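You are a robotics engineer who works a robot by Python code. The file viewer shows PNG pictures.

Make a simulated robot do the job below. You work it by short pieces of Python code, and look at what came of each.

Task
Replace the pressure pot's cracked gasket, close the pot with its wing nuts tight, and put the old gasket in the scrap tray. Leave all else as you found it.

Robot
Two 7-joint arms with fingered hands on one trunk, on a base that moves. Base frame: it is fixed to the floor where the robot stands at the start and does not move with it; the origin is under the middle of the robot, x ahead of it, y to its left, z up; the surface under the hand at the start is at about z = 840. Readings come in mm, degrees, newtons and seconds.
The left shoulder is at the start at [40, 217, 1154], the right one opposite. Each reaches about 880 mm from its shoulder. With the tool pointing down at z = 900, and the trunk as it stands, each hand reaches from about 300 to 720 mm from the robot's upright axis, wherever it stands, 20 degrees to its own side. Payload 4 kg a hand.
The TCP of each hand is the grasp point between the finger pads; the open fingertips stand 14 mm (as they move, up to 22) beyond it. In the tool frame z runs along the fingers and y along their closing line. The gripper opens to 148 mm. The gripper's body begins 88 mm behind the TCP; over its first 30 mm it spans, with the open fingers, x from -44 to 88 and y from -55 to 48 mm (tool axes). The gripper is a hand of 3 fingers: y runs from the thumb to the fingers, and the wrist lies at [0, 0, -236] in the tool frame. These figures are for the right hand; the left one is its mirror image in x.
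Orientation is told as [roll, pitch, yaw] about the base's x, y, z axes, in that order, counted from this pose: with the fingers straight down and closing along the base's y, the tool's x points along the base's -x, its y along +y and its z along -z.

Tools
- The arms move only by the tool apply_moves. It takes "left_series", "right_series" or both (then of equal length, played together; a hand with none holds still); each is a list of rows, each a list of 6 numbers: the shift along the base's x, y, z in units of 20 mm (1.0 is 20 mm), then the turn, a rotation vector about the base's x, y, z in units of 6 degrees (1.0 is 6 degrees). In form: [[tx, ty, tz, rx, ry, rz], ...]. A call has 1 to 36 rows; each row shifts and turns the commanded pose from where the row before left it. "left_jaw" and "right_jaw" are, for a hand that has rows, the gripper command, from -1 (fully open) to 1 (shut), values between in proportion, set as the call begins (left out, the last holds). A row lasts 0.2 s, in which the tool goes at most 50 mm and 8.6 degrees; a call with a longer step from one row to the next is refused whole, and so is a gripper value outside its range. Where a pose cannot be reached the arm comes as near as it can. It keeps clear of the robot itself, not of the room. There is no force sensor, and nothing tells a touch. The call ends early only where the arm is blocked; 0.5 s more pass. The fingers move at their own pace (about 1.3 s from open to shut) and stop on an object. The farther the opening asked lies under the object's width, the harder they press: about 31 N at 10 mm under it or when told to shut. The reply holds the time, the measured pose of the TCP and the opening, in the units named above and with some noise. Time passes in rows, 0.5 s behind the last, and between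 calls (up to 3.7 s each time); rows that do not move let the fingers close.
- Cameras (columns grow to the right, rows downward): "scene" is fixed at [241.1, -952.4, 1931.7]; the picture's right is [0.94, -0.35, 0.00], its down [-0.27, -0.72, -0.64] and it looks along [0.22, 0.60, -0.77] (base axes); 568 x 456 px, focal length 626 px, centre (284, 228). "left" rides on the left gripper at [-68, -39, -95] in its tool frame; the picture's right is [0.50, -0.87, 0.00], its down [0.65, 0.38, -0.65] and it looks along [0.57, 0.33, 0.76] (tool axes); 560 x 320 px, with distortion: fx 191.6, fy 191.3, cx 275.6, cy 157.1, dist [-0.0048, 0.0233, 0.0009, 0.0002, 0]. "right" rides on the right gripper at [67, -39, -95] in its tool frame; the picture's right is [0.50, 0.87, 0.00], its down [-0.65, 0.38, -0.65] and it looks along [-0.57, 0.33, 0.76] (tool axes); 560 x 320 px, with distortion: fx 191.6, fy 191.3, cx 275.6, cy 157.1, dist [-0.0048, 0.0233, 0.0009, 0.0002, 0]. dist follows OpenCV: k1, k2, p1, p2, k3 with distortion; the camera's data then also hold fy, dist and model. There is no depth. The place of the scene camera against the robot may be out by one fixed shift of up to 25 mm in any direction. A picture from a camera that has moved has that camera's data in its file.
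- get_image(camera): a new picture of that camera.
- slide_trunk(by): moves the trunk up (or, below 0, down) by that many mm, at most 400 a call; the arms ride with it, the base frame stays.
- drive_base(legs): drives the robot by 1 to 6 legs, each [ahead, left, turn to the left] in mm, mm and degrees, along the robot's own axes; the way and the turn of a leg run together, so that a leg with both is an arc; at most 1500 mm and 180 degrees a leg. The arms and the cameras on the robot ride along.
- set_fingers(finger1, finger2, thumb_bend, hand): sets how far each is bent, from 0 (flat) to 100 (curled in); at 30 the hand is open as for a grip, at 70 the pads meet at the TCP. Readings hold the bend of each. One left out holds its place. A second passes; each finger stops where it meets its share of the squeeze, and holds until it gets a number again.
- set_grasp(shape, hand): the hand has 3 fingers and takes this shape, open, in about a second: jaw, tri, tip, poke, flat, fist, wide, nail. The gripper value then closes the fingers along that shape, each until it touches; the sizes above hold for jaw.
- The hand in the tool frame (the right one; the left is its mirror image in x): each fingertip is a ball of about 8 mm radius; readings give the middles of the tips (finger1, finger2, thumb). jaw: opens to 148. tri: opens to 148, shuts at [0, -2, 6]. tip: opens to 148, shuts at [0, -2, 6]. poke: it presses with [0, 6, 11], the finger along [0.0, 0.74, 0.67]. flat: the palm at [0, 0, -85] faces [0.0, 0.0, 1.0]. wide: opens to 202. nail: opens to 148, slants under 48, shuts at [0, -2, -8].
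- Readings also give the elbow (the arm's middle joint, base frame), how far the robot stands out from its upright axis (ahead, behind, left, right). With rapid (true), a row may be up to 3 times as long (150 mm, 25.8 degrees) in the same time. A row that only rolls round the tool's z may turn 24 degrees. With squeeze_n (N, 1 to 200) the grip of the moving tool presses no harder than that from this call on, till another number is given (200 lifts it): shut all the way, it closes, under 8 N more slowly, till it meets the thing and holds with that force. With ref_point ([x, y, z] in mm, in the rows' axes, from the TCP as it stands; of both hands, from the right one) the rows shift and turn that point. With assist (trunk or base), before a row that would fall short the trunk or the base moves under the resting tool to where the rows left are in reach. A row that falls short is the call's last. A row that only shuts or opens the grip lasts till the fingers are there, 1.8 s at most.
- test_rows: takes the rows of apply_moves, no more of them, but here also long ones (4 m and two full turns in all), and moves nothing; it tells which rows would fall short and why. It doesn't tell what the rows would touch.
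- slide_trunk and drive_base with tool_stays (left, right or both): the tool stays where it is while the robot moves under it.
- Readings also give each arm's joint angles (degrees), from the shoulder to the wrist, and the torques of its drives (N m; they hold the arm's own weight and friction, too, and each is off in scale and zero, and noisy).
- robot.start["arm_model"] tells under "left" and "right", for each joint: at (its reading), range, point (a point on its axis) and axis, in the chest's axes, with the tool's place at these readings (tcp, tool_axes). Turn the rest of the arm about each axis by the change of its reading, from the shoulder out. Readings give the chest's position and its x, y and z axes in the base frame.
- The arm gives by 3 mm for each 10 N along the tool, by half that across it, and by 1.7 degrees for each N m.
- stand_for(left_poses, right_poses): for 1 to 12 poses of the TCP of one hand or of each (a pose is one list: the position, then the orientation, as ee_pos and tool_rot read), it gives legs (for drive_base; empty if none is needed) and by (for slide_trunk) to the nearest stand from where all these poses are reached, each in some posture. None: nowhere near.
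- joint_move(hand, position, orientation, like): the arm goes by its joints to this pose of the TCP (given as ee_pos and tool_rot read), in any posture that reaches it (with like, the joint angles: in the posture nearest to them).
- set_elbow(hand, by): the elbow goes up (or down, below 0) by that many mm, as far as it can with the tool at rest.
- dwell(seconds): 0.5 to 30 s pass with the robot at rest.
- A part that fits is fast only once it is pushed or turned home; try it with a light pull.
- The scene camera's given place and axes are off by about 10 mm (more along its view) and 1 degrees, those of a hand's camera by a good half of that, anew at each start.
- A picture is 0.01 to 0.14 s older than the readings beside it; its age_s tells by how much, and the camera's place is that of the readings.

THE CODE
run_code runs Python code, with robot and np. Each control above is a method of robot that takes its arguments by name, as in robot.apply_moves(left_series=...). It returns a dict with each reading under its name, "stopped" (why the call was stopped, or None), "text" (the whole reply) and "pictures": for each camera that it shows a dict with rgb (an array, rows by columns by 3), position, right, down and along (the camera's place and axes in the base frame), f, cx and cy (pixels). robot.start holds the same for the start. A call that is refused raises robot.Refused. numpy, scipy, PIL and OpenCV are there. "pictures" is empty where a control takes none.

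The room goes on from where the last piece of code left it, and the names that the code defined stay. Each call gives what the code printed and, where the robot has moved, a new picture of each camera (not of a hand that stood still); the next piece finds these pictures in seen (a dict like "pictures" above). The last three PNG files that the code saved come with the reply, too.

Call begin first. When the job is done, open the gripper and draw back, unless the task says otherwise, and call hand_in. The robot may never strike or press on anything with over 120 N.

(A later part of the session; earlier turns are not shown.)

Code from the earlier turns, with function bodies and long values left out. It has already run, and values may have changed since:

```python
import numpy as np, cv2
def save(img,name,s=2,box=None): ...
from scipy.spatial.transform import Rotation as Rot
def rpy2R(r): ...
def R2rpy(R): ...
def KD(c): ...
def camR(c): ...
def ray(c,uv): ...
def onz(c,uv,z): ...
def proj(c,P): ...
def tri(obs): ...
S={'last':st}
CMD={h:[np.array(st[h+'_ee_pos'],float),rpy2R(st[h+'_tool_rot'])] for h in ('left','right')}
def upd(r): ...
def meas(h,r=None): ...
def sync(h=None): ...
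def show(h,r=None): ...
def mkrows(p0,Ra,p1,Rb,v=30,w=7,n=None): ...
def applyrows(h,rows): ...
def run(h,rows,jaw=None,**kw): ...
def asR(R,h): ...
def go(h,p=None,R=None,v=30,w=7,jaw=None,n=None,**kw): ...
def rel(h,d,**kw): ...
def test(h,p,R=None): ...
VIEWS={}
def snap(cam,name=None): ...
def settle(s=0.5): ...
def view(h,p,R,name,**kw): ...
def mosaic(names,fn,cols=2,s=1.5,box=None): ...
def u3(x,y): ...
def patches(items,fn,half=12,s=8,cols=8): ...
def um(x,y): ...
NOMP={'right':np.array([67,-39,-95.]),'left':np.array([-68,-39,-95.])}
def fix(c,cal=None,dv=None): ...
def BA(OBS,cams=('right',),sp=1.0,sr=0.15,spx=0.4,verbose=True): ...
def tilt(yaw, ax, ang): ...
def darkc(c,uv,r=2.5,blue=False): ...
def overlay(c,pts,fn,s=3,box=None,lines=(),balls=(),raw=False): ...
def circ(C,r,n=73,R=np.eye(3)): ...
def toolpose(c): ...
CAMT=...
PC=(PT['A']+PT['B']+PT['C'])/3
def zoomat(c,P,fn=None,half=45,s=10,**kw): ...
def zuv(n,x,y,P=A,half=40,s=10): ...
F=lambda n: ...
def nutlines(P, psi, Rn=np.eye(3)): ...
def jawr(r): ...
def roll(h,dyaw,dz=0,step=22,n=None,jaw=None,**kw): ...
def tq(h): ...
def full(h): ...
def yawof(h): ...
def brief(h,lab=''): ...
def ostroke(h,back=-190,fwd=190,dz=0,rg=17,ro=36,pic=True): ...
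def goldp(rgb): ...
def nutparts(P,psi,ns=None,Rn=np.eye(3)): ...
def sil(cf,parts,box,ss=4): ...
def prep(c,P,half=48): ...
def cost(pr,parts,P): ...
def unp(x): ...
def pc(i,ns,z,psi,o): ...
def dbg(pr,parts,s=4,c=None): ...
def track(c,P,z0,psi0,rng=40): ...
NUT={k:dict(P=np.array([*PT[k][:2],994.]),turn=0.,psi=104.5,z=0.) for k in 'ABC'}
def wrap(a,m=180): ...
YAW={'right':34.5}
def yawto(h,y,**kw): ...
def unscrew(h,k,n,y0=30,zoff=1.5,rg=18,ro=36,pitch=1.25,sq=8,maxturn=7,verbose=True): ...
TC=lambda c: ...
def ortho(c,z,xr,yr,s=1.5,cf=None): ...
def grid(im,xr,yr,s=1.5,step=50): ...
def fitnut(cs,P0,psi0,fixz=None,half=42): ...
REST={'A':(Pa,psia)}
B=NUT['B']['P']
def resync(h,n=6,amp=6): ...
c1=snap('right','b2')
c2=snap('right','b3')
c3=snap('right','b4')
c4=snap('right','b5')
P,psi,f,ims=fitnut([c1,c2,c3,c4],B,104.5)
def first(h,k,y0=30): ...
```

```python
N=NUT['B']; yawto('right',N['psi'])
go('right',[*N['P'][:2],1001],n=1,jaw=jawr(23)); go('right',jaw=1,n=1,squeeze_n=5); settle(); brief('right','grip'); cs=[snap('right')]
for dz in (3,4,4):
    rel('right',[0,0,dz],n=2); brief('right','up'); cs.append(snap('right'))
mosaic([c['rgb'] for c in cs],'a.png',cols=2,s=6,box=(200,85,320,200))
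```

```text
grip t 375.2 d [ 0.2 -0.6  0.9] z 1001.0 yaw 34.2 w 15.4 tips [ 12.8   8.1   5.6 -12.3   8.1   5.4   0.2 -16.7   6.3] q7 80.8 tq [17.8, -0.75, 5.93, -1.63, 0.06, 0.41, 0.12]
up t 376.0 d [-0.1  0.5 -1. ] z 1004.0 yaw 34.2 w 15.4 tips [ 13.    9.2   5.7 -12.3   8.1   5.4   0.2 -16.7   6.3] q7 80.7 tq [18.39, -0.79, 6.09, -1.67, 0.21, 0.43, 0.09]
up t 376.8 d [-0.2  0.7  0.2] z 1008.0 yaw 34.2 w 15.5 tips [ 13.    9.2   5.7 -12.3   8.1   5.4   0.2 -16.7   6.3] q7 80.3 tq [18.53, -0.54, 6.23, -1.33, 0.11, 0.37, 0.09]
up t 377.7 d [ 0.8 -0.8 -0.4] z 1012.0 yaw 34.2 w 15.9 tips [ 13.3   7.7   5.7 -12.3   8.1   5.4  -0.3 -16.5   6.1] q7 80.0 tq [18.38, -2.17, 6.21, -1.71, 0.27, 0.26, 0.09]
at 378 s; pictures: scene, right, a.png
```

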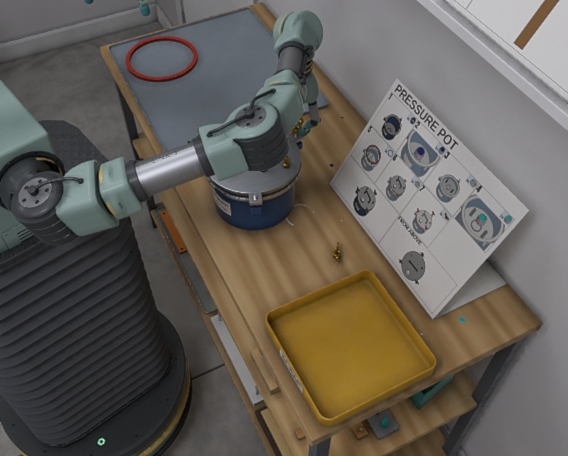

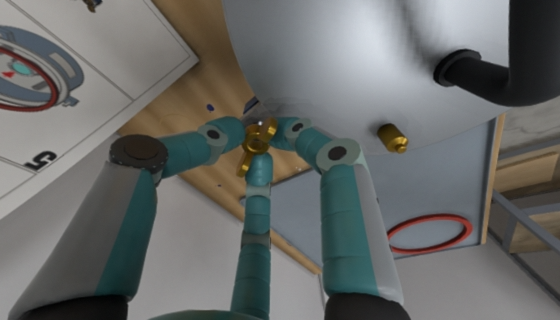

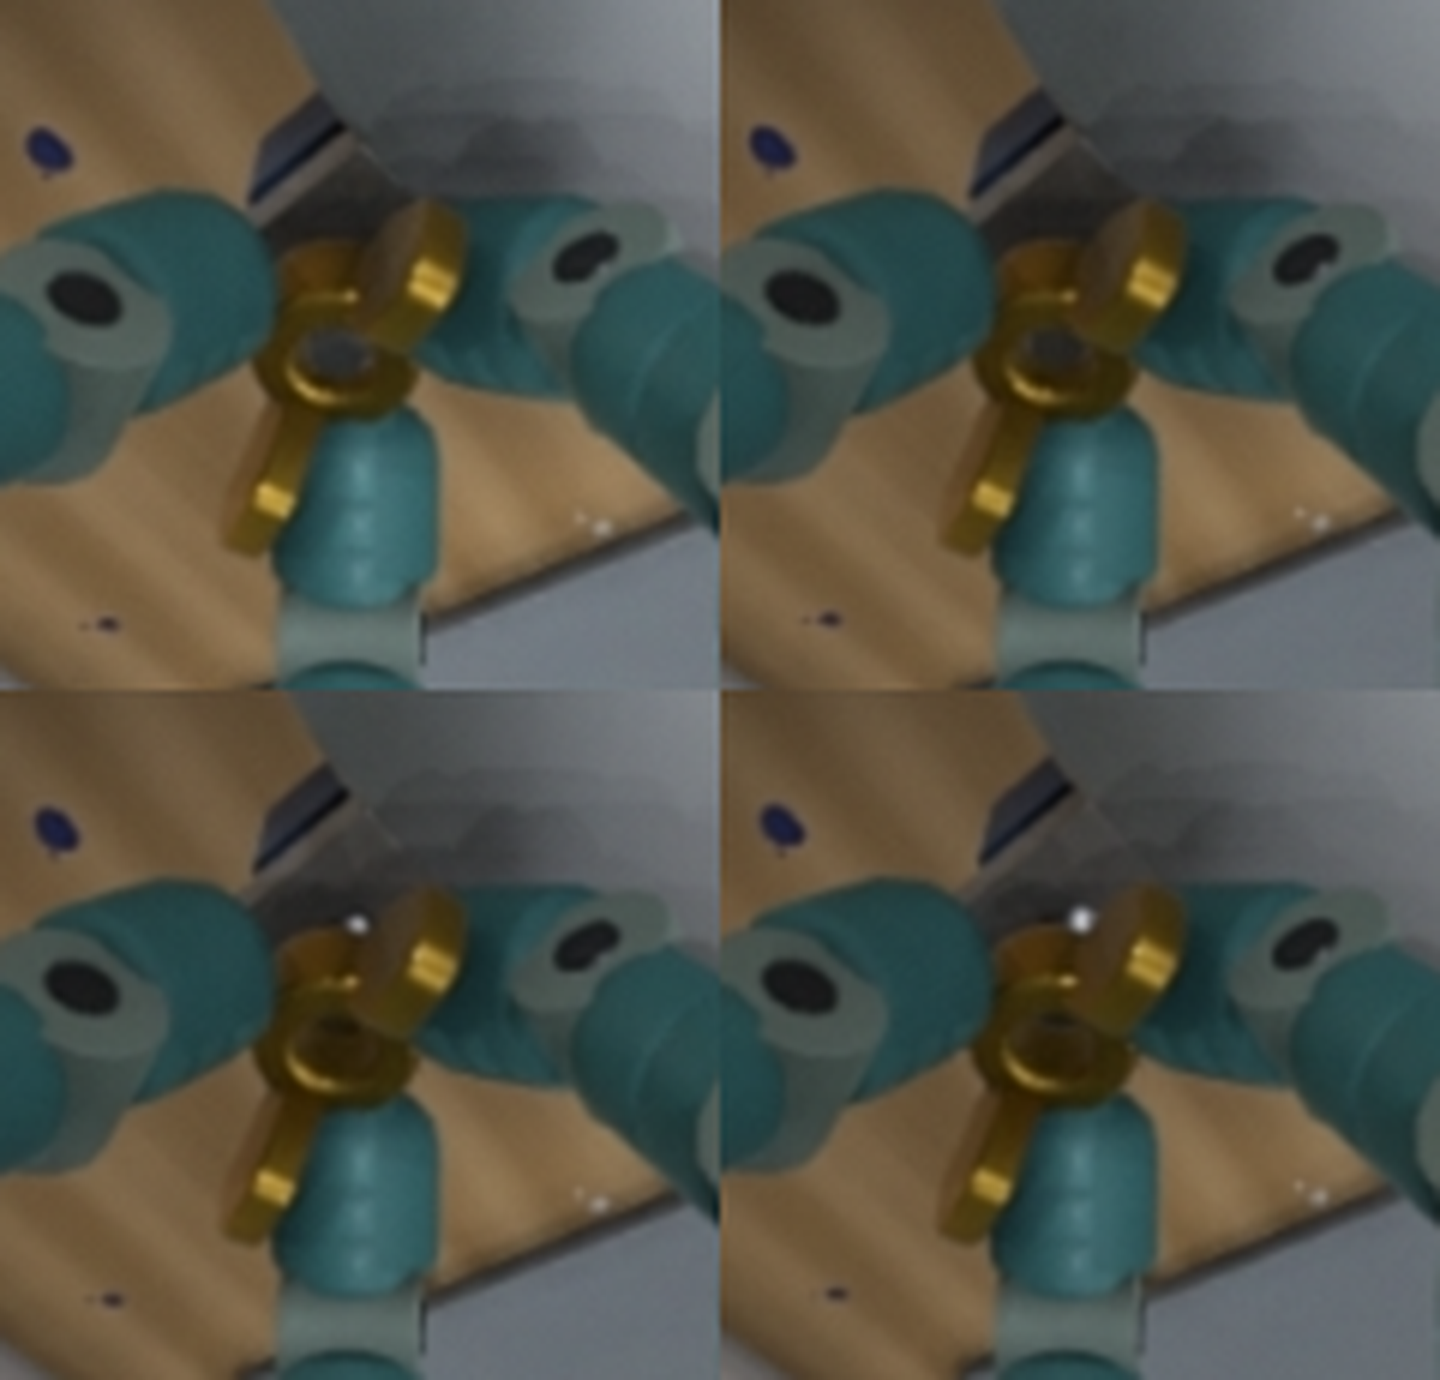

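```python
def held(h):
    T=np.array(S['last'][h+'_fingertips']); return S['last'][h+'_grip_width']>8
rel('right',[0,0,8],n=4); brief('right','up'); cs=[snap('right')]
rel('right',[0,0,25],n=4); brief('right','up'); cs.append(snap('right'))
if held('right'):
    go('right',[640,-120,1045],v=20); go('right',[555,-255,1020],v=20); yawto('right',60,step=10); brief('right')
    go('right',[555,-255,875],v=20); brief('right'); cs.append(snap('right'))
    go('right',[555,-255,859],v=5); brief('right'); cs.append(snap('right'))
mosaic([c['rgb'] for c in cs],'a.png',cols=2,s=6,box=(200,85,320,200))
```

```text
up t 378.8 d [1.2 0.9 0.5] z 1020.0 yaw 34.2 w 15.9 tips [ 13.3   7.7   5.7 -12.3   8.1   5.4  -0.3 -16.5   6.1] q7 79.1 tq [18.39, -2.23, 6.2, -1.83, 0.26, 0.27, 0.09]
up t 380.1 d [ 0.5 -1.3  0.2] z 1045.0 yaw 34.2 w 16.6 tips [ 12.8   8.4   4.7 -12.3   8.1   5.4  -0.3 -16.5   6.1] q7 76.6 tq [18.29, -2.39, 5.96, -2.0, 0.26, 0.26, 0.08]
 t 386.6 d [1.8 0.7 0.5] z 1020.0 yaw 60.0 w 16.4 tips [ 12.8   8.4   4.7 -12.5   6.6   6.4  -0.3 -16.5   6.1] q7 41.8 tq [10.98, -7.95, 6.89, -1.09, 0.24, 0.19, 0.08]
 t 388.8 d [ 1.2 -0.4  0.9] z 875.0 yaw 60.0 w 16.4 tips [ 12.8   8.4   4.7 -12.5   6.6   6.4  -0.3 -16.5   6.1] q7 54.8 tq [10.29, -2.97, 7.3, -0.68, 0.27, 0.09, 0.14]
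 t 390.0 d [1.  0.1 1.3] z 859.0 yaw 60.0 w 16.4 tips [ 12.8   8.4   4.7 -12.5   6.6   6.4  -0.3 -16.5   6.1] q7 56.2 tq [10.29, -1.67, 7.04, 0.01, 0.15, 0.08, 0.18]
at 390 s; pictures: scene, right, a.png
```

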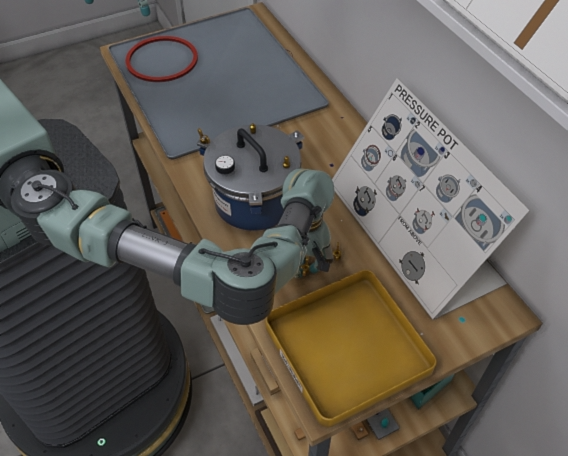

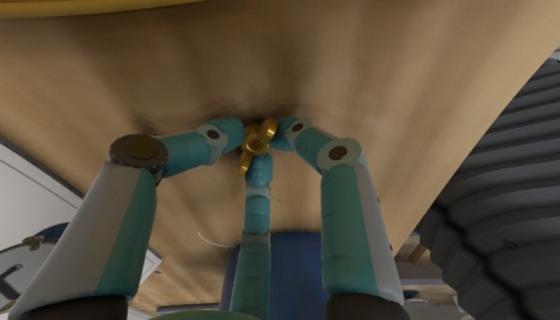

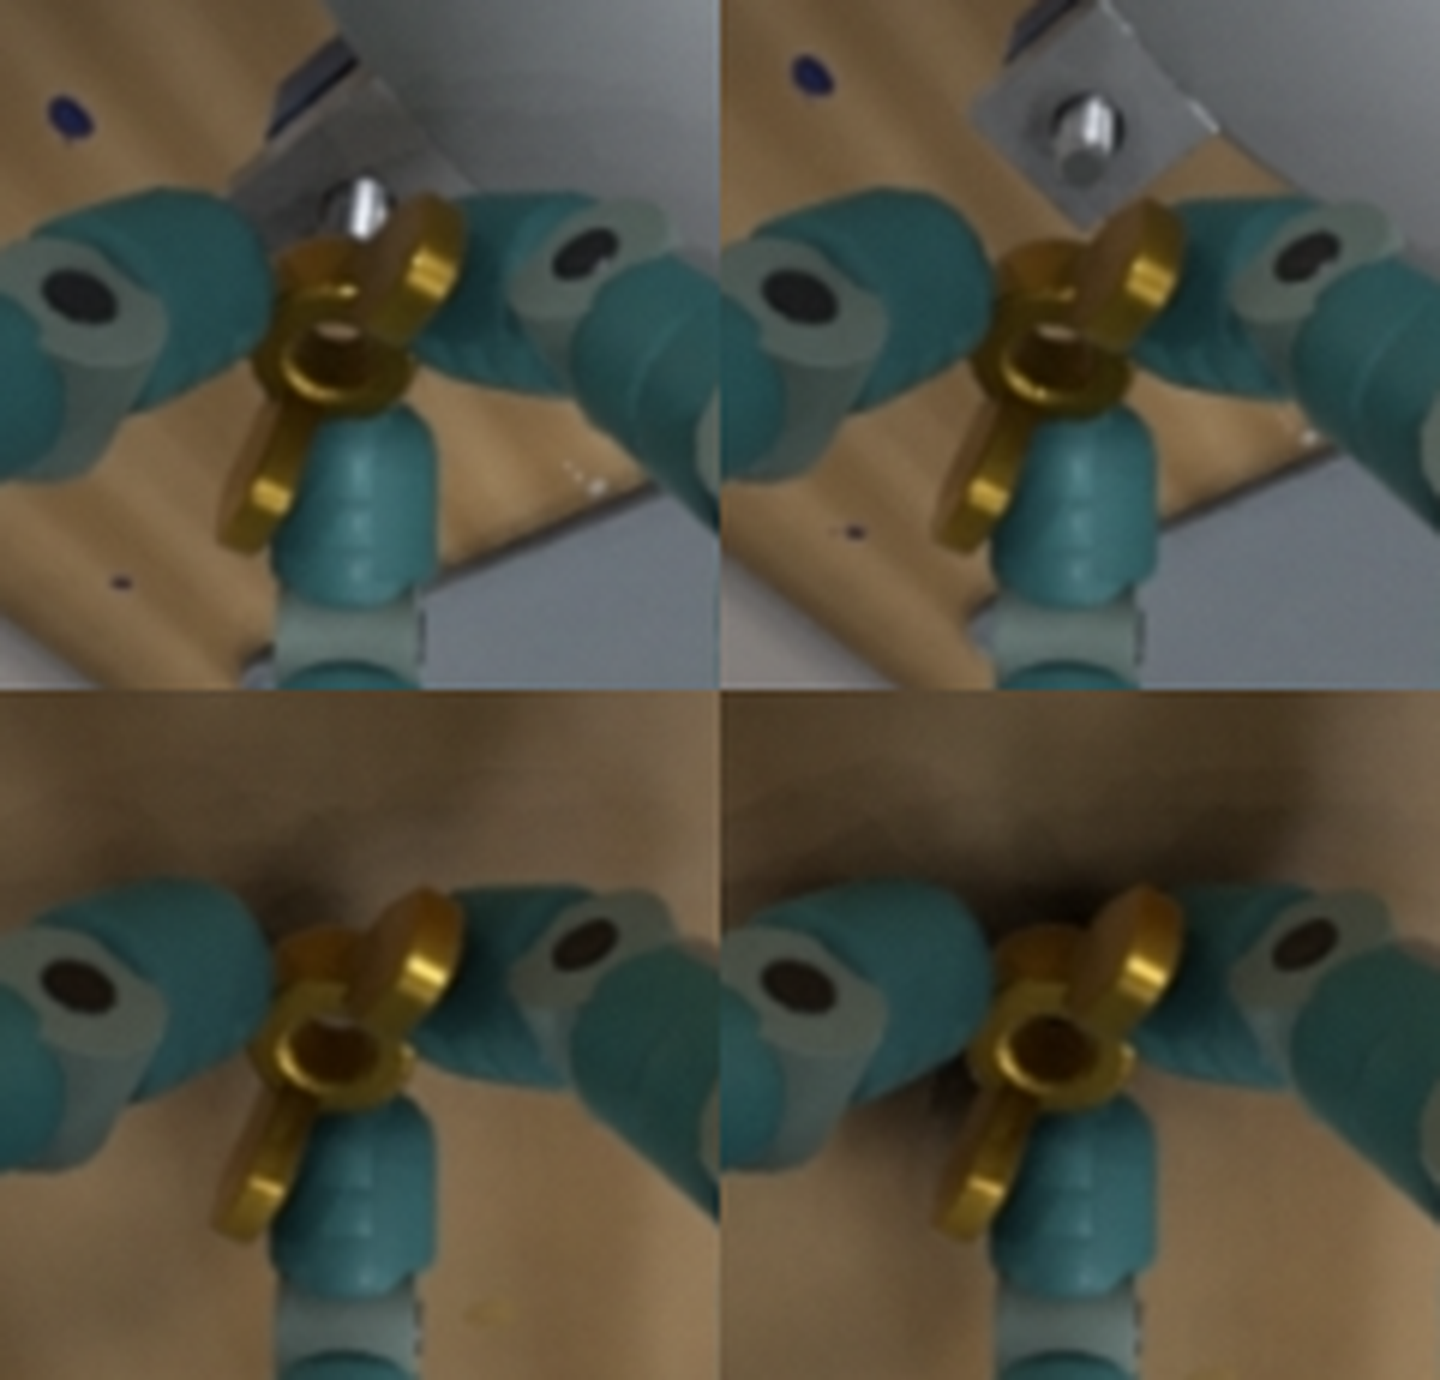

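```python
go('right',[555,-255,855.5],v=2); brief('right')
go('right',jaw=jawr(27),n=1); settle()
rel('right',[0,0,35],v=10); settle(); c1=snap('right')
Pa,psia,f,ims=fitnut([c1],np.array([555,-255,851.5]),55,fixz=851.5); print(Pa,psia,f); REST['B']=(Pa,psia)
C=NUT['C']['P']
go('right',[540,-250,1085],v=35); 
print(test('right',[C[0],C[1],1085])[:200])
go('right',[C[0],C[1],1085],jaw=jawr(36)); yawto('right',104.5)
go('right',[C[0],C[1],1030],v=15); settle(); c2=snap('right','cc1'); brief('right')
yawto('right',30); settle(); c3=snap('right','cc2'); brief('right')
yawto('right',200); settle(); c4=snap('right','cc3'); brief('right')
P,psi,f,im2=fitnut([c2,c3,c4],C,104.5); print(C,P,psi,f)
mosaic(ims+im2,'a.png',cols=4,s=1)
```

```text
t 390.8 d [ 1.4 -0.4  1.2] z 855.5 yaw 60.0 w 16.4 tips [ 12.8   8.4   4.7 -12.5   6.6   6.4  -0.3 -16.5   6.1] q7 56.4 tq [10.29, -2.22, 7.05, -0.57, 0.21, 0.08, 0.15]
[ 556.  -258.2  851.5] 56.80234015987911 118.66985687167639
every row is in reach
right fingertips at the last pose, as now bent (base frame): [[413.0, 47.0, 1079.0], [436.0, 86.0, 1079.0], [459.0, 46.0, 1079.0]]
 t 402.8 d [1.6 0.7 0.2] z 1030.0 yaw 104.5 w 55.3 tips [ 31.8  17.9   6.  -31.5  18.    6.4   0.2 -36.4   5.8] q7 52.3 tq [14.87, -0.83, 6.64, -1.88, 0.21, 0.2, 0.12]
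 t 404.8 d [0.9 0.6 0.5] z 1030.0 yaw 30.0 w 55.3 tips [ 31.8  17.9   6.  -31.5  18.    6.4   0.2 -36.4   5.8] q7 123.9 tq [14.74, -0.43, 6.65, -1.19, 0.28, 0.2, 0.09]
 t 407.6 d [0.7 0.7 0.9] z 1030.0 yaw -160.0 w 55.3 tips [ 31.8  17.9   6.  -31.5  18.    6.4   0.2 -36.4   5.8] q7 -41.2 tq [14.92, -1.67, 6.69, -2.36, 0.23, 0.18, 0.14]
[435.   59.5 994. ] [433.2  59.8 993.2] 103.81432903813443 309.32460883509935
at 408 s; pictures: scene, right, a.png
```

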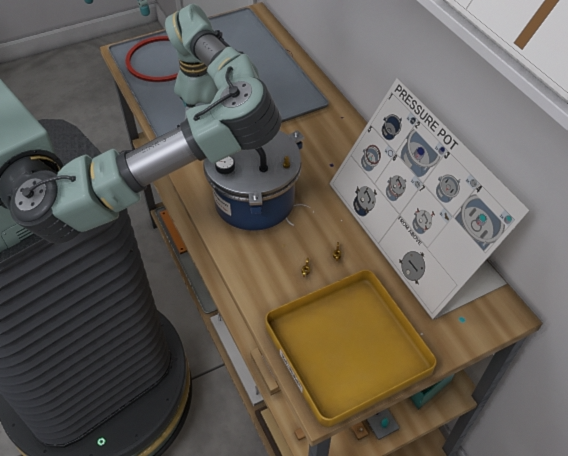

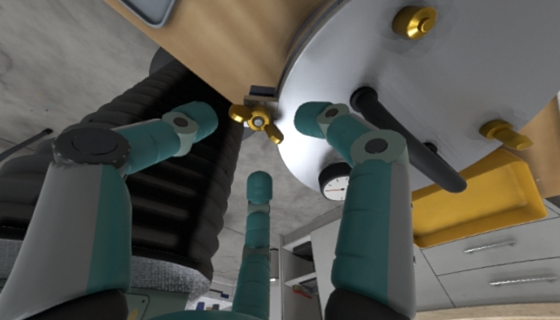

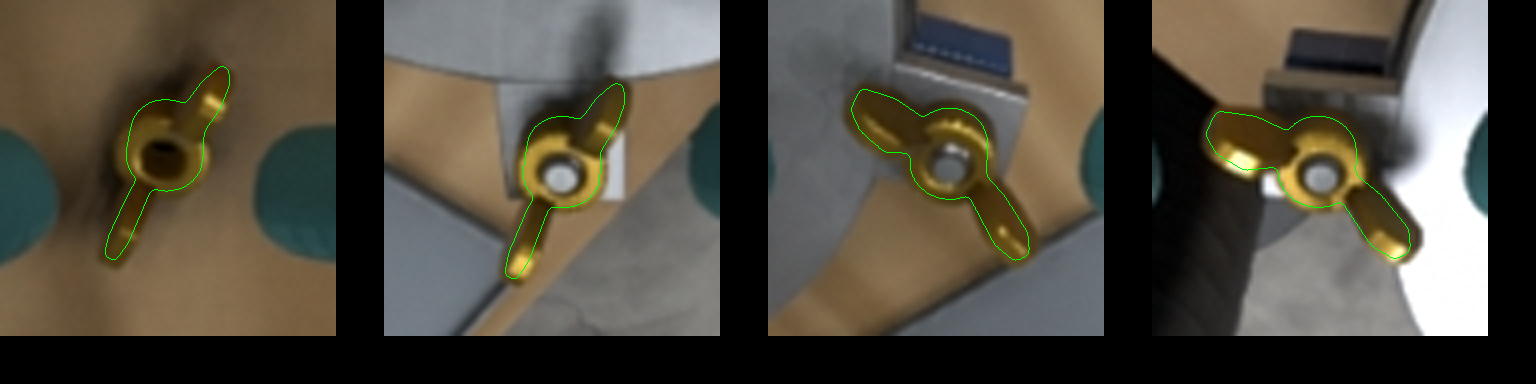

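```python
NUT['C']['P']=np.array([432.8,59.2,994.]); NUT['C']['psi']=104.
first('right','C',y0=50)
if NUT['C']['turn']>60: unscrew('right','C',6,y0=50,rg=8,sq=5,zoff=2.5,maxturn=3.3,verbose=False)
```

```text
down t 411.3 d [ 0.9  0.3 -0.4] z 999.0 yaw 104.0 w 55.3 tips [ 31.8  17.9   6.  -31.5  18.    6.4   0.2 -36.4   5.8] q7 55.5 tq [14.53, -0.88, 6.44, -1.81, 0.13, 0.08, 0.09]
grip t 413.9 d [ 0.6  0.7 -0.3] z 999.0 yaw 104.0 w 20.7 tips [ 12.5   8.    3.7 -12.8   8.8   5.5   0.3 -16.    5.1] q7 55.5 tq [15.22, -0.62, 6.36, -1.94, -0.1, 0.23, 0.11]
turn t 415.2 d [ 1.7  0.9 -0.3] z 999.0 yaw 115.0 w 20.8 tips [ 10.8   8.9   3.8 -13.1   5.6   4.9   0.3 -16.    5.1] q7 45.4 tq [15.2, -0.72, 5.92, -2.01, -0.03, 0.36, 0.01]
turn t 416.3 d [-0.2  0.2 -0.1] z 999.0 yaw 125.0 w 21.7 tips [ 10.8   8.9   3.8 -10.2   5.8   2.7  -0.4 -16.3   4. ] q7 36.1 tq [15.26, 0.19, 6.52, -2.65, -0.7, -0.34, -0.09]
turn t 417.4 d [ 0.2 -0.2  0.2] z 999.0 yaw 135.0 w 20.6 tips [  9.   10.2   4.1 -11.1   5.8   3.8   0.2 -17.9   4.8] q7 26.3 tq [15.27, -0.42, 6.46, -2.33, -0.79, -0.54, -0.16]
end  t 419.5 d [ 2.1 -0.2  0.8] z 999.0 yaw -125.0 w 20.7 tips [ 13.5   9.3   3.9 -11.7   6.    4.9   0.2 -15.1   4. ] q7 -72.5 tq [14.3, -2.81, 6.75, -1.66, 0.29, -0.56, 0.04]
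   nut C turns 0.33 z 0.5 psi 43 lat -1.9 cost 115
end  t 430.0 d [ 2.3  0.9 -0.5] z 999.0 yaw -125.0 w 15.7 tips [ 13.3   8.9   6.  -11.6   8.9   5.9   0.  -14.7   6.5] q7 -72.1 tq [14.21, -1.94, 6.52, -1.43, 0.61, 0.1, 0.05]
   nut C turns 0.85 z 3.1 psi 52 lat -0.3 cost 114
end  t 439.9 d [2.2 0.5 0. ] z 999.0 yaw -125.0 w 14.7 tips [ 12.2   7.7   5.9 -12.    6.3   5.5   0.8 -16.1   5.9] q7 -72.5 tq [14.44, -2.44, 6.52, -1.28, 0.83, 0.08, 0.07]
   nut C turns 1.36 z 2.2 psi 53 lat -1.2 cost 111
end  t 449.4 d [ 1.3 -1.1  0.3] z 999.0 yaw -125.0 w 17.5 tips [ 14.2   8.9   5.1 -12.5   8.3   6.   -0.1 -16.2   5.7] q7 -72.3 tq [14.34, -2.23, 6.76, -1.48, 0.42, -0.15, 0.05]
   nut C turns 1.85 z 3.4 psi 50 lat -1.4 cost 120
end  t 459.0 d [ 1.1 -0.2  0.1] z 999.0 yaw -125.0 w 15.0 tips [ 12.4   8.5   4.4 -11.9   8.9   5.8   0.  -15.7   5.6] q7 -72.4 tq [14.37, -1.43, 6.58, -1.31, 0.68, 0.04, 0.04]
   nut C turns 2.36 z 2.7 psi 53 lat -1.3 cost 115
end  t 468.6 d [ 1.3 -0.2 -0.5] z 999.4 yaw -125.0 w 14.5 tips [ 14.2   8.8   5.7 -11.4   8.6   5.1   0.3 -14.1   6.1] q7 -72.4 tq [14.54, -1.32, 6.7, -1.63, 0.44, -0.15, 0.05]
   nut C turns 2.85 z 3.9 psi 51 lat -0.9 cost 118
end  t 478.2 d [ 2.7 -0.6  0.3] z 1000.1 yaw -125.0 w 15.2 tips [ 14.    8.8   4.5 -10.6   7.6   6.1  -0.3 -15.7   5.5] q7 -72.7 tq [14.56, -1.95, 6.65, -1.62, 0.3, -0.08, 0.07]
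   nut C turns 3.36 z 4.4 psi 54 lat -0.5 cost 113
at 482 s; pictures: scene, right, b.png, a.png
```

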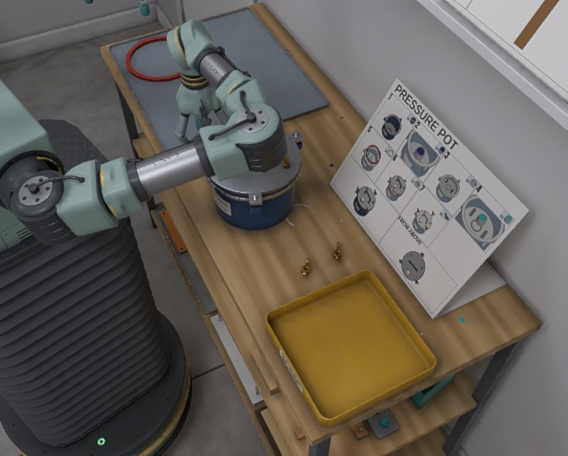

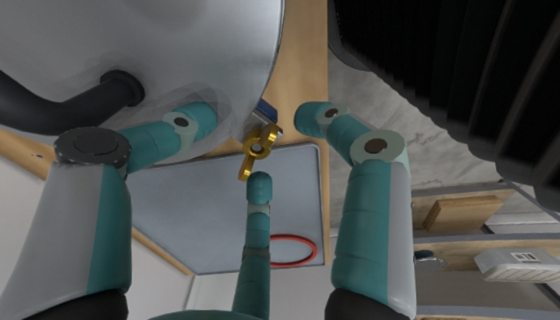

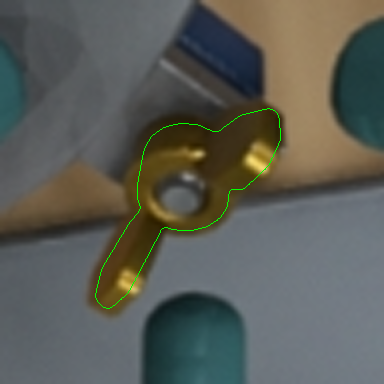

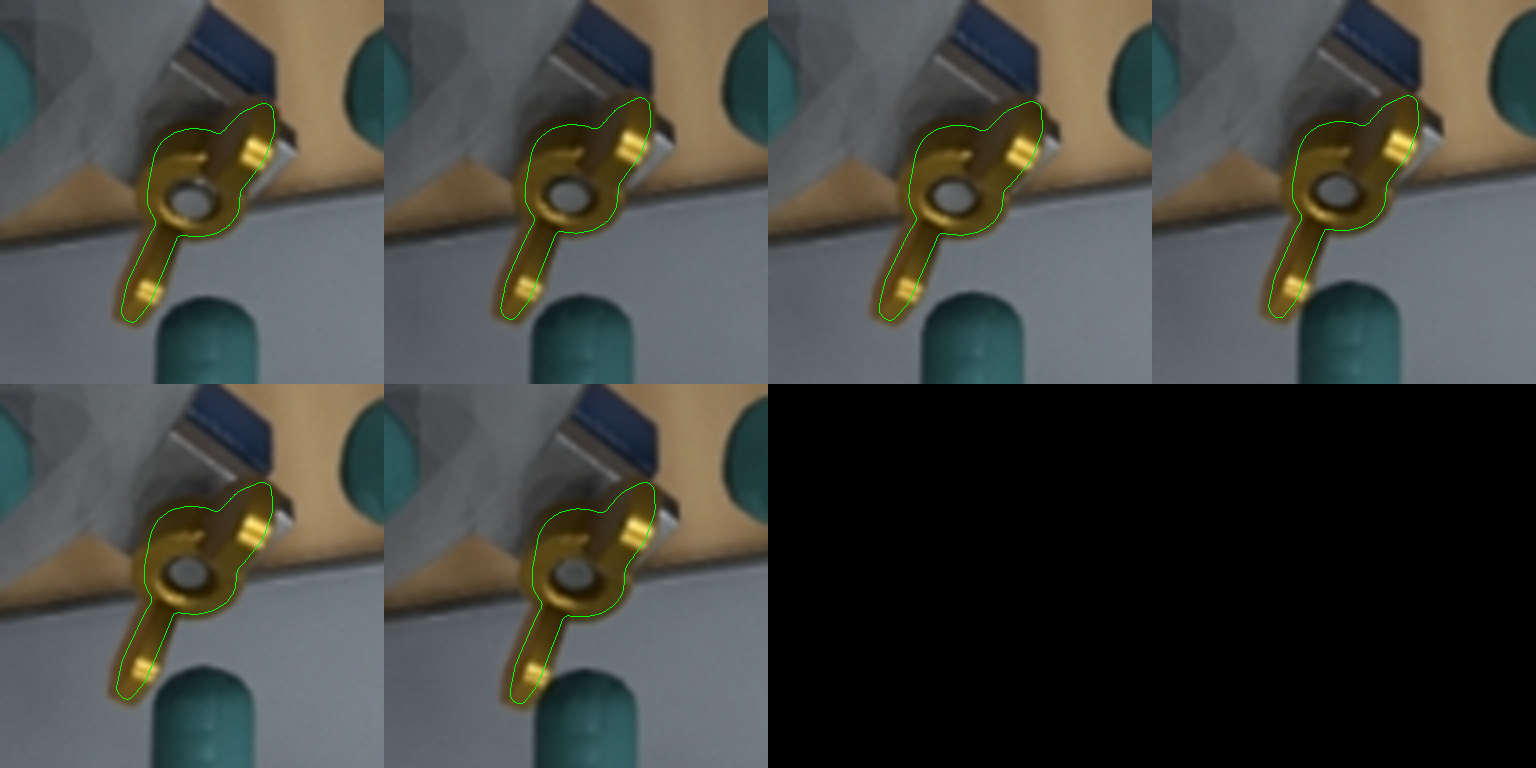

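```python
N=NUT['C']; yawto('right',N['psi'])
go('right',[*N['P'][:2],1000.5],n=1,jaw=jawr(23)); go('right',jaw=1,n=1,squeeze_n=5); settle(); brief('right','grip'); cs=[snap('right')]
for dz in (3,4,4):
    rel('right',[0,0,dz],n=2); brief('right','up'); cs.append(snap('right'))
mosaic([c['rgb'] for c in cs],'a.png',cols=2,s=6,box=(200,85,320,200))
```

```text
grip t 485.8 d [ 1.9 -0.4 -0.1] z 1000.5 yaw 53.9 w 14.5 tips [ 13.4   9.5   5.8 -12.7   7.9   6.   -0.1 -14.4   6.2] q7 103.9 tq [14.64, -0.42, 6.28, -1.25, 0.28, 0.48, 0.13]
up t 486.8 d [ 0.8  0.1 -0.2] z 1003.5 yaw 53.9 w 14.4 tips [ 13.4   9.5   5.8 -12.7   7.9   6.    0.3 -16.    5.5] q7 103.7 tq [15.45, -1.2, 6.61, -1.62, 0.37, 0.43, 0.08]
up t 487.8 d [1.6 0.  0.6] z 1007.5 yaw 53.9 w 14.4 tips [ 13.4   9.5   5.8 -12.    7.8   5.9   0.3 -16.    5.5] q7 103.5 tq [15.49, -1.5, 7.12, -1.61, 0.38, 0.29, 0.1]
up t 488.5 d [1.9 1.3 0.7] z 1011.5 yaw 53.9 w 14.3 tips [ 12.7   7.9   6.  -12.    7.8   5.9   0.3 -16.    5.5] q7 103.2 tq [15.46, -0.41, 6.67, -1.8, 0.31, 0.25, 0.08]
at 488 s; pictures: scene, right, a.png
```

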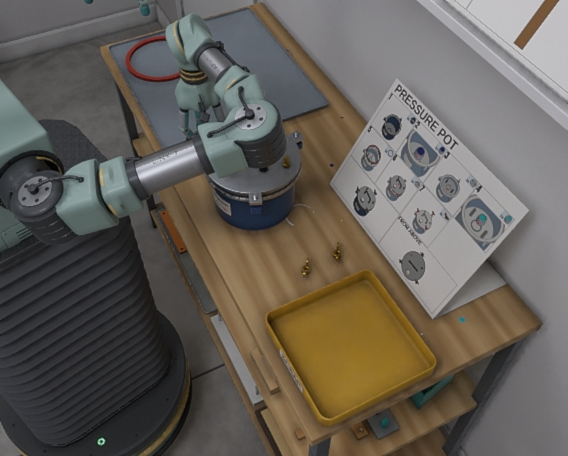

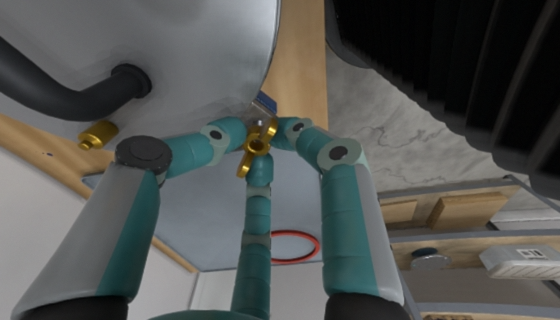

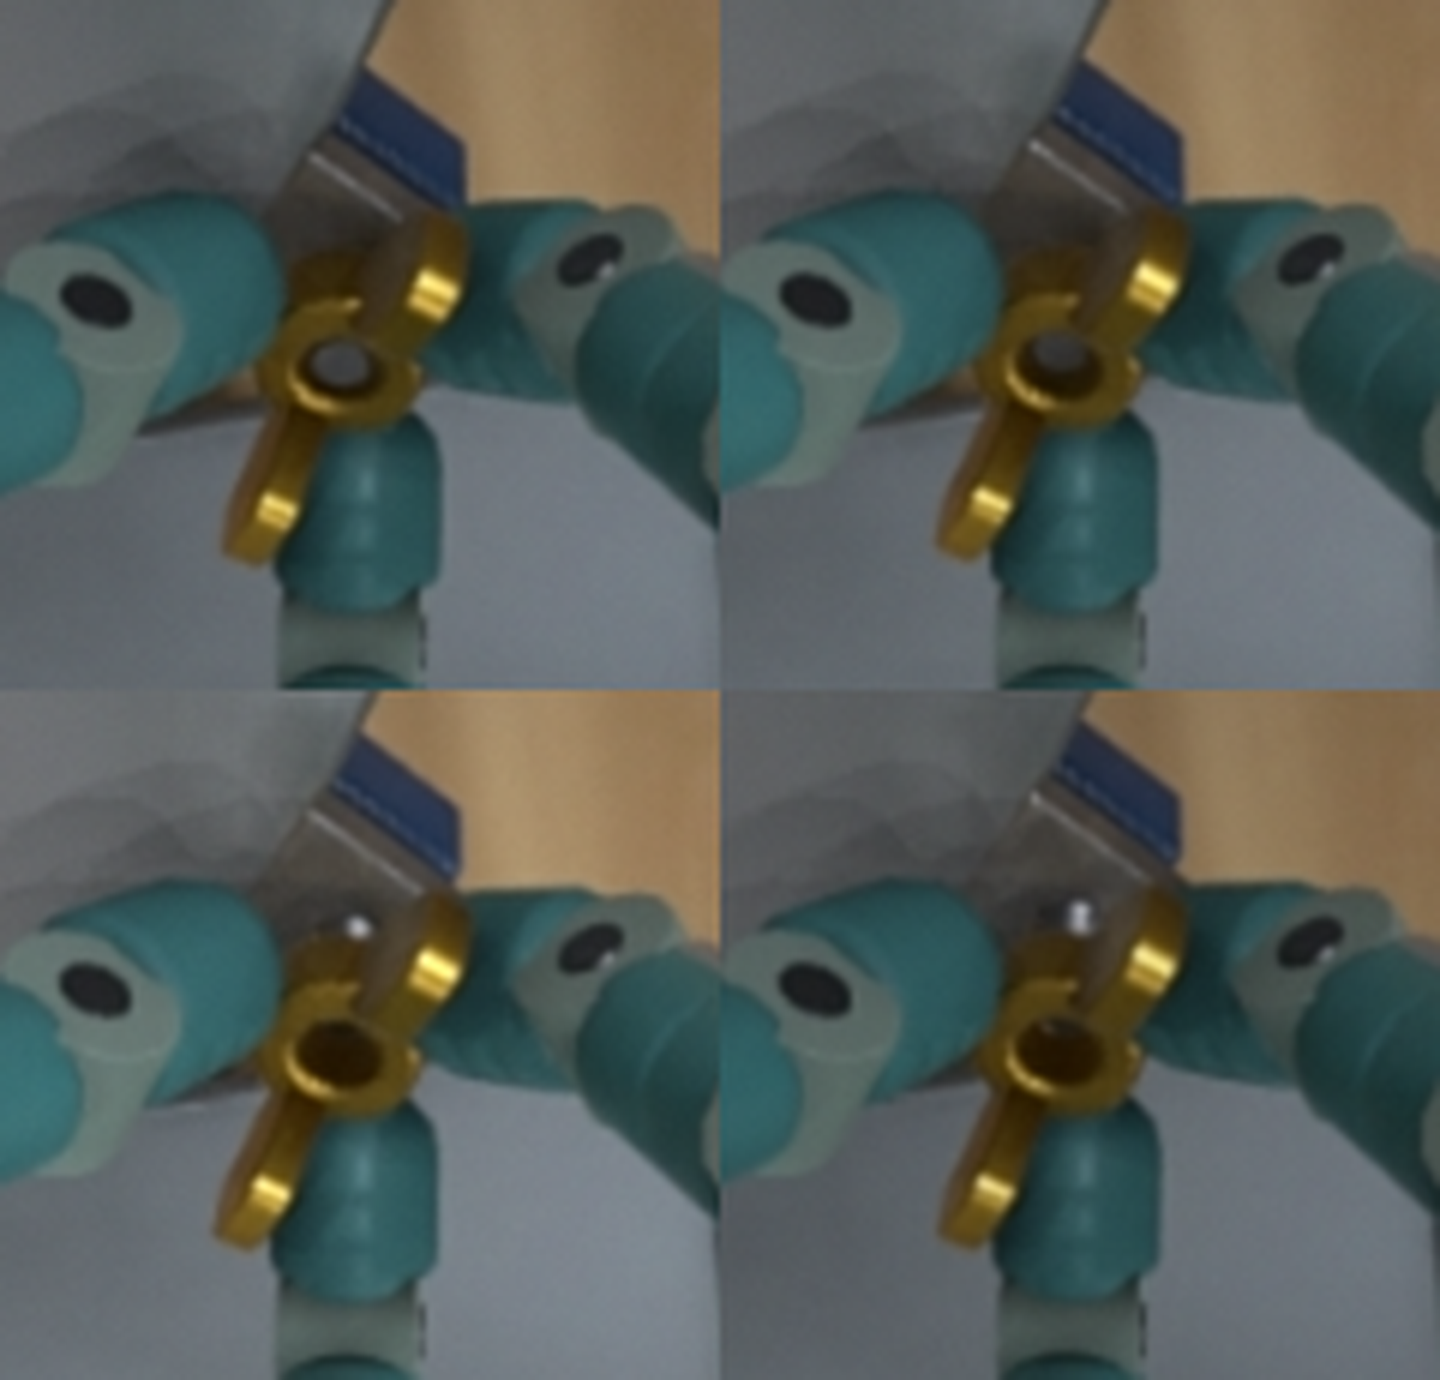

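```python
rel('right',[0,0,8],n=4); brief('right','up'); cs=[snap('right')]
rel('right',[0,0,50],n=6); brief('right','up'); cs.append(snap('right'))
if held('right'):
    go('right',[474,-265,1060],v=20); yawto('right',60,step=10); brief('right')
    go('right',[474,-265,875],v=20); brief('right'); cs.append(snap('right'))
    go('right',[474,-265,855.5],v=4); brief('right'); cs.append(snap('right'))
    go('right',jaw=jawr(27),n=1); settle()
    rel('right',[0,0,35],v=10); settle(); c1=snap('right')
    Pa,psia,f,ims=fitnut([c1],np.array([474,-265,851.5]),55,fixz=851.5); print(Pa,psia,f); REST['C']=(Pa,psia); save(ims[0],'b.png',1)
mosaic([c['rgb'] for c in cs],'a.png',cols=4,s=3,box=(200,85,320,200))
```

```text
up t 489.6 d [ 2.4 -0.5 -0.7] z 1019.5 yaw 53.9 w 14.3 tips [ 12.7   7.9   6.  -12.    7.8   5.9   0.3 -16.    5.5] q7 102.5 tq [15.45, -0.79, 6.91, -1.82, 0.3, 0.28, 0.09]
up t 491.3 d [ 1.1  0.1 -2.5] z 1069.5 yaw 53.9 w 16.1 tips [ 12.6   9.    6.2 -12.    7.8   5.9  -0.5 -14.9   6.2] q7 98.3 tq [15.18, -1.55, 6.8, -2.31, 0.32, 0.28, 0.09]
 t 496.9 d [1.3 1.2 0.3] z 1060.0 yaw 60.0 w 15.8 tips [ 13.5   8.8   6.1 -11.9   8.2   5.2   0.2 -14.9   4.4] q7 42.9 tq [8.33, -9.41, 6.09, -1.76, 0.24, 0.15, 0.07]
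 t 499.5 d [ 0.6 -1.5 -0.1] z 875.0 yaw 60.0 w 15.8 tips [ 13.2   8.5   5.6 -12.5   8.2   6.3   0.2 -14.9   4.4] q7 62.8 tq [7.35, -2.32, 6.57, 0.3, 0.16, 0.09, 0.16]
 t 501.1 d [ 0.4 -1.   0.4] z 855.5 yaw 60.0 w 16.0 tips [ 13.4   9.1   6.2 -12.5   8.2   6.3   0.2 -14.9   4.4] q7 64.9 tq [7.31, -2.5, 6.43, 0.01, 0.18, 0.12, 0.15]
[ 474.7 -268.3  851.5] 57.48118002812076 155.6689419669615
at 505 s; pictures: scene, right, b.png, a.png
```

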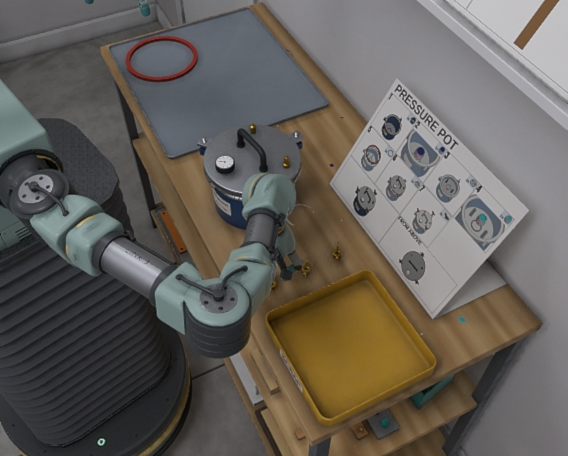

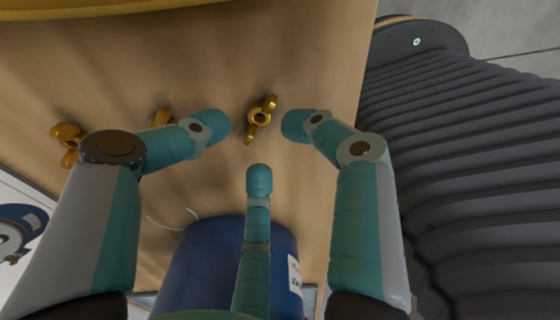

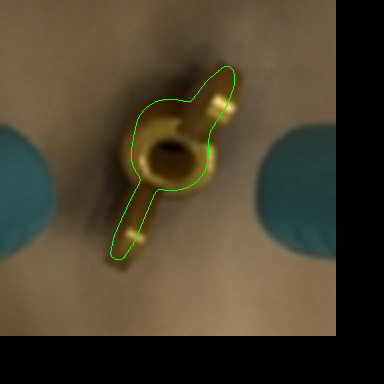

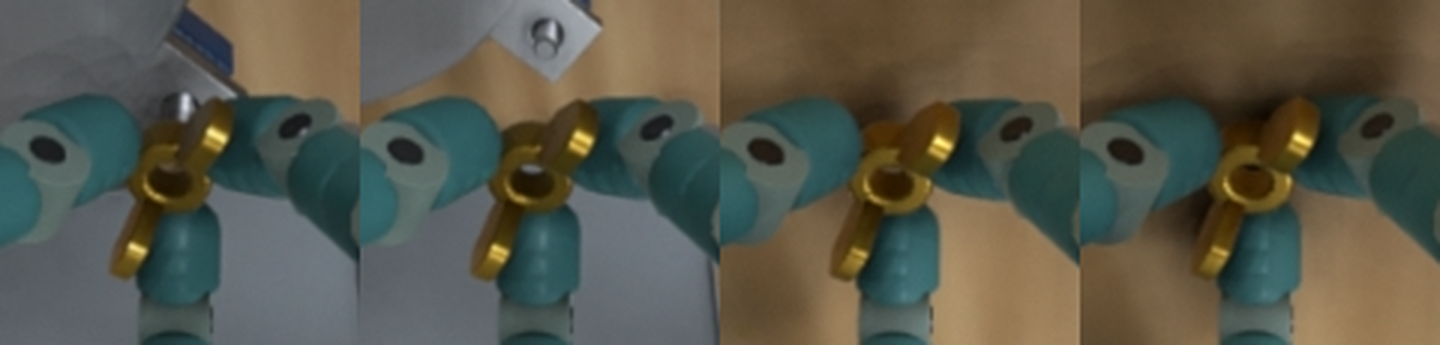

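```python
go('right',[480,-270,1100],v=35)
r=upd(robot.drive_base(legs=[[0,0,-20]])); settle(); print(S['last']['robot x, y, heading'],S['last']['chest position'])
sync(); show('left'); show('right'); YAW['right']=yawof('right')
go('left',[450,130,1130],[0,0,0])
for i,(p,R) in enumerate([([450,60,1120],[0,0,0])]):
    print(test('left',p,R)[:100])
for y in (-60,-120,-180): print(y,test('left',[480,60,1120],[0,0,y])[:200])
show('left')
```

```text
[4.1, 1.0, -0.3] [4.9, -0.1, 1155.3]
left t 508.6 pos [479.7, 256.0, 1160.0] rot [0.1, 0.1, -0.3] w 147.9 bend [30.0, 30.0, 30.0] q [127.7, 42.4, -103.9, 90.6, -107.7, 127.3, -87.5] | cmd [ 479.7  256.  1160. ] [ 0.1  0.1 -0.3]
right t 508.6 pos [357.6, -419.6, 1098.2] rot [0.1, 0.0, 39.8] w 38.6 bend [60.0, 60.0, 59.0] q [131.1, 74.5, -103.9, 112.0, -124.8, 141.4, 34.7] | cmd [ 357.6 -419.6 1098.2] [ 0.1  0.  39.8]
every row is in reach
left fingertips at the last pose, as now bent (base frame): [[522.0, 103.0, 11
-60 every row is in reach
left fingertips at the last pose, as now bent (base frame): [[552.0, 21.0, 1114.0], [481.0, 144.0, 1114.0], [410.0, 21.0, 1115.0]]
-120 left hand would fall short: row 15 (row 15: joint 7 at its end (1 is at the shoulder); short by 4.0 mm and 7.0 degrees; another posture of the arm reaches the last pose; with assist the robot looks fo
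-180 left hand would fall short: row 15, 16, 17, 18, 19, 20, 21, 22, 23 (row 15: joint 7 at its end (1 is at the shoulder); short by 2.0 mm and 4.0 degrees; another posture of the arm reaches the last pose
left t 511.1 pos [450.9, 133.1, 1131.5] rot [0.1, 0.1, -0.3] w 147.9 bend [30.0, 30.0, 30.0] q [120.0, 31.5, -93.4, 99.7, -104.1, 120.8, -62.0] | cmd [ 450.  130. 1130.] [-0.  0. -0.]
at 511 s; pictures: scene, right, left
```

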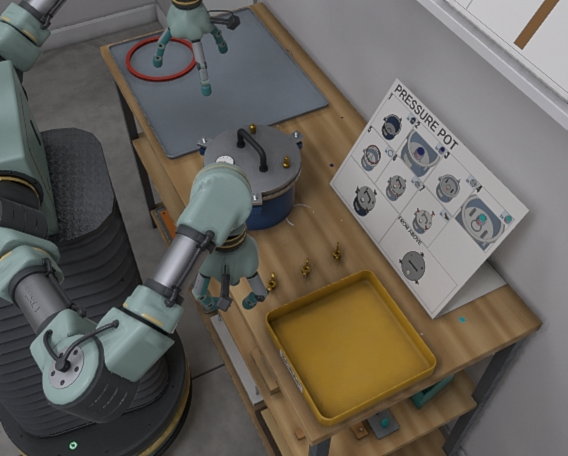

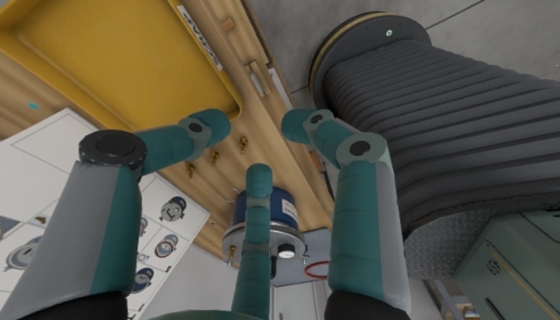

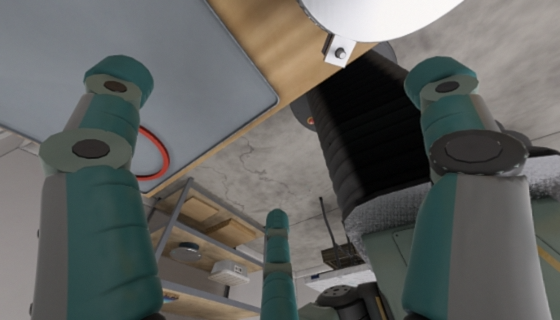

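```python
NOMP['left']=np.array([-67.5,-39.2,-94.6])
def ygo(h,p,y,**kw):
    # move with an explicit, unwrapped yaw
    y0=YAW[h]; n=max(1,int(np.ceil(abs(y-y0)/90)))
    p0=CMD[h][0].copy(); p=np.array(p,float); r=None
    for i in range(1,n+1):
        r=go(h,p0+(p-p0)*i/n,[0,0,y0+(y-y0)*i/n],**kw)
        if r['stopped']: break
    YAW[h]=y; return r
YAW['left']=0.
LV=[]
for i,(y,rr,z) in enumerate([(0,30,1110),(-50,40,1110),(50,50,1110),(100,70,1110),(150,70,1100),(200,70,1110)]):
    d=np.radians(150+y); p=np.r_[PC[:2]-rr*np.array([np.cos(d),np.sin(d)]),z]
    ygo('left',p,y); view('left',p,None,'L%d'%i); LV.append('L%d'%i)
for i,(p,R) in enumerate([([450,0,1120],tilt(190,[0,1,0],-25)),([500,-10,1130],tilt(170,[0,1,0],15)),([500,60,1120],tilt(120,[1,0,0],-28))]):
    print(test('left',p,R)[:80]); view('left',p,R,'L%d'%(6+i)); LV.append('L%d'%(6+i))
go('left',[480,80,1120],[0,0,120]); YAW['left']=120.
CAMT['left']=Rot.from_matrix([VIEWS[n]['tR'].T@camR(VIEWS[n]) for n in LV]).mean().as_matrix()
mosaic(LV[:6],'a.png'); mosaic(LV[6:],'b.png')
```

```text
L0 [ 547.   -38.7 1110.1] [0.1 0.2 0.3] camoff [-67.5 -37.8 -95.5] base [0.5 1.2 0.5] [114.9, -0.4, -98.4, 57.8, -104.6, 118.5, -71.8]
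L1 [ 526.6  -61.2 1110.5] [  0.    0.2 -49.9] camoff [-67.8 -37.7 -94.9] base [ 1.6  0.2 -0.1] [116.6, -2.0, -99.6, 60.9, -100.3, 115.5, -116.4]
L2 [ 567.2   -5.2 1109.6] [ 0.2 -0.1 50.3] camoff [-68.1 -38.7 -94.3] base [ 0.4  1.  -0.7] [113.3, 2.6, -97.4, 56.4, -108.7, 120.9, -27.1]
L3 [ 543.2   44.8 1109.6] [  0.1  -0.2 100.2] camoff [-68.3 -38.5 -95.3] base [-0.7  1.1  0.3] [111.6, 13.0, -90.8, 71.5, -115.2, 124.9, 26.7]
L4 [ 484.    39.7 1100.2] [ -0.1  -0.2 150.2] camoff [-67.8 -38.4 -94.3] base [-1.  -0.1 -0.7] [105.7, 16.7, -79.5, 88.7, -123.8, 132.8, 87.0]
L5 [ 448.8  -10.1 1110.4] [  -0.2   -0.2 -160.1] camoff [-66.3 -38.6 -96.3] base [ 0.8 -0.2  1.3] [103.4, 9.7, -72.5, 90.0, -130.5, 140.8, 140.5]
every row is in reach
left fingertips at the last pose, as now bent (base frame)
L6 [ 451.     2.6 1121.2] [   4.4   24.3 -168.9] camoff [-67.6 -39.1 -93.7] base [-0.   0.  -1.4] [106.9, 13.6, -73.9, 112.6, -142.2, 135.0, 147.7]
every row is in reach
left fingertips at the last pose, as now bent (base frame)
L7 [ 500.3   -6.6 1130.5] [  2.3 -14.9 170. ] camoff [-66.7 -39.3 -94.3] base [ 0.2  0.2 -0.7] [111.9, 2.6, -90.7, 56.3, -114.9, 142.8, 83.6]
every row is in reach
left fingertips at the last pose, as now bent (base frame)
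L8 [ 499.2   63.1 1119.9] [ 14.7  23.8 123.4] camoff [-66.6 -40.6 -95.1] base [ 1.6  0.5 -0.1] [95.8, 31.7, -64.8, 93.6, -108.2, 112.3, 61.5]
at 541 s; pictures: scene, left, a.png, b.png
```

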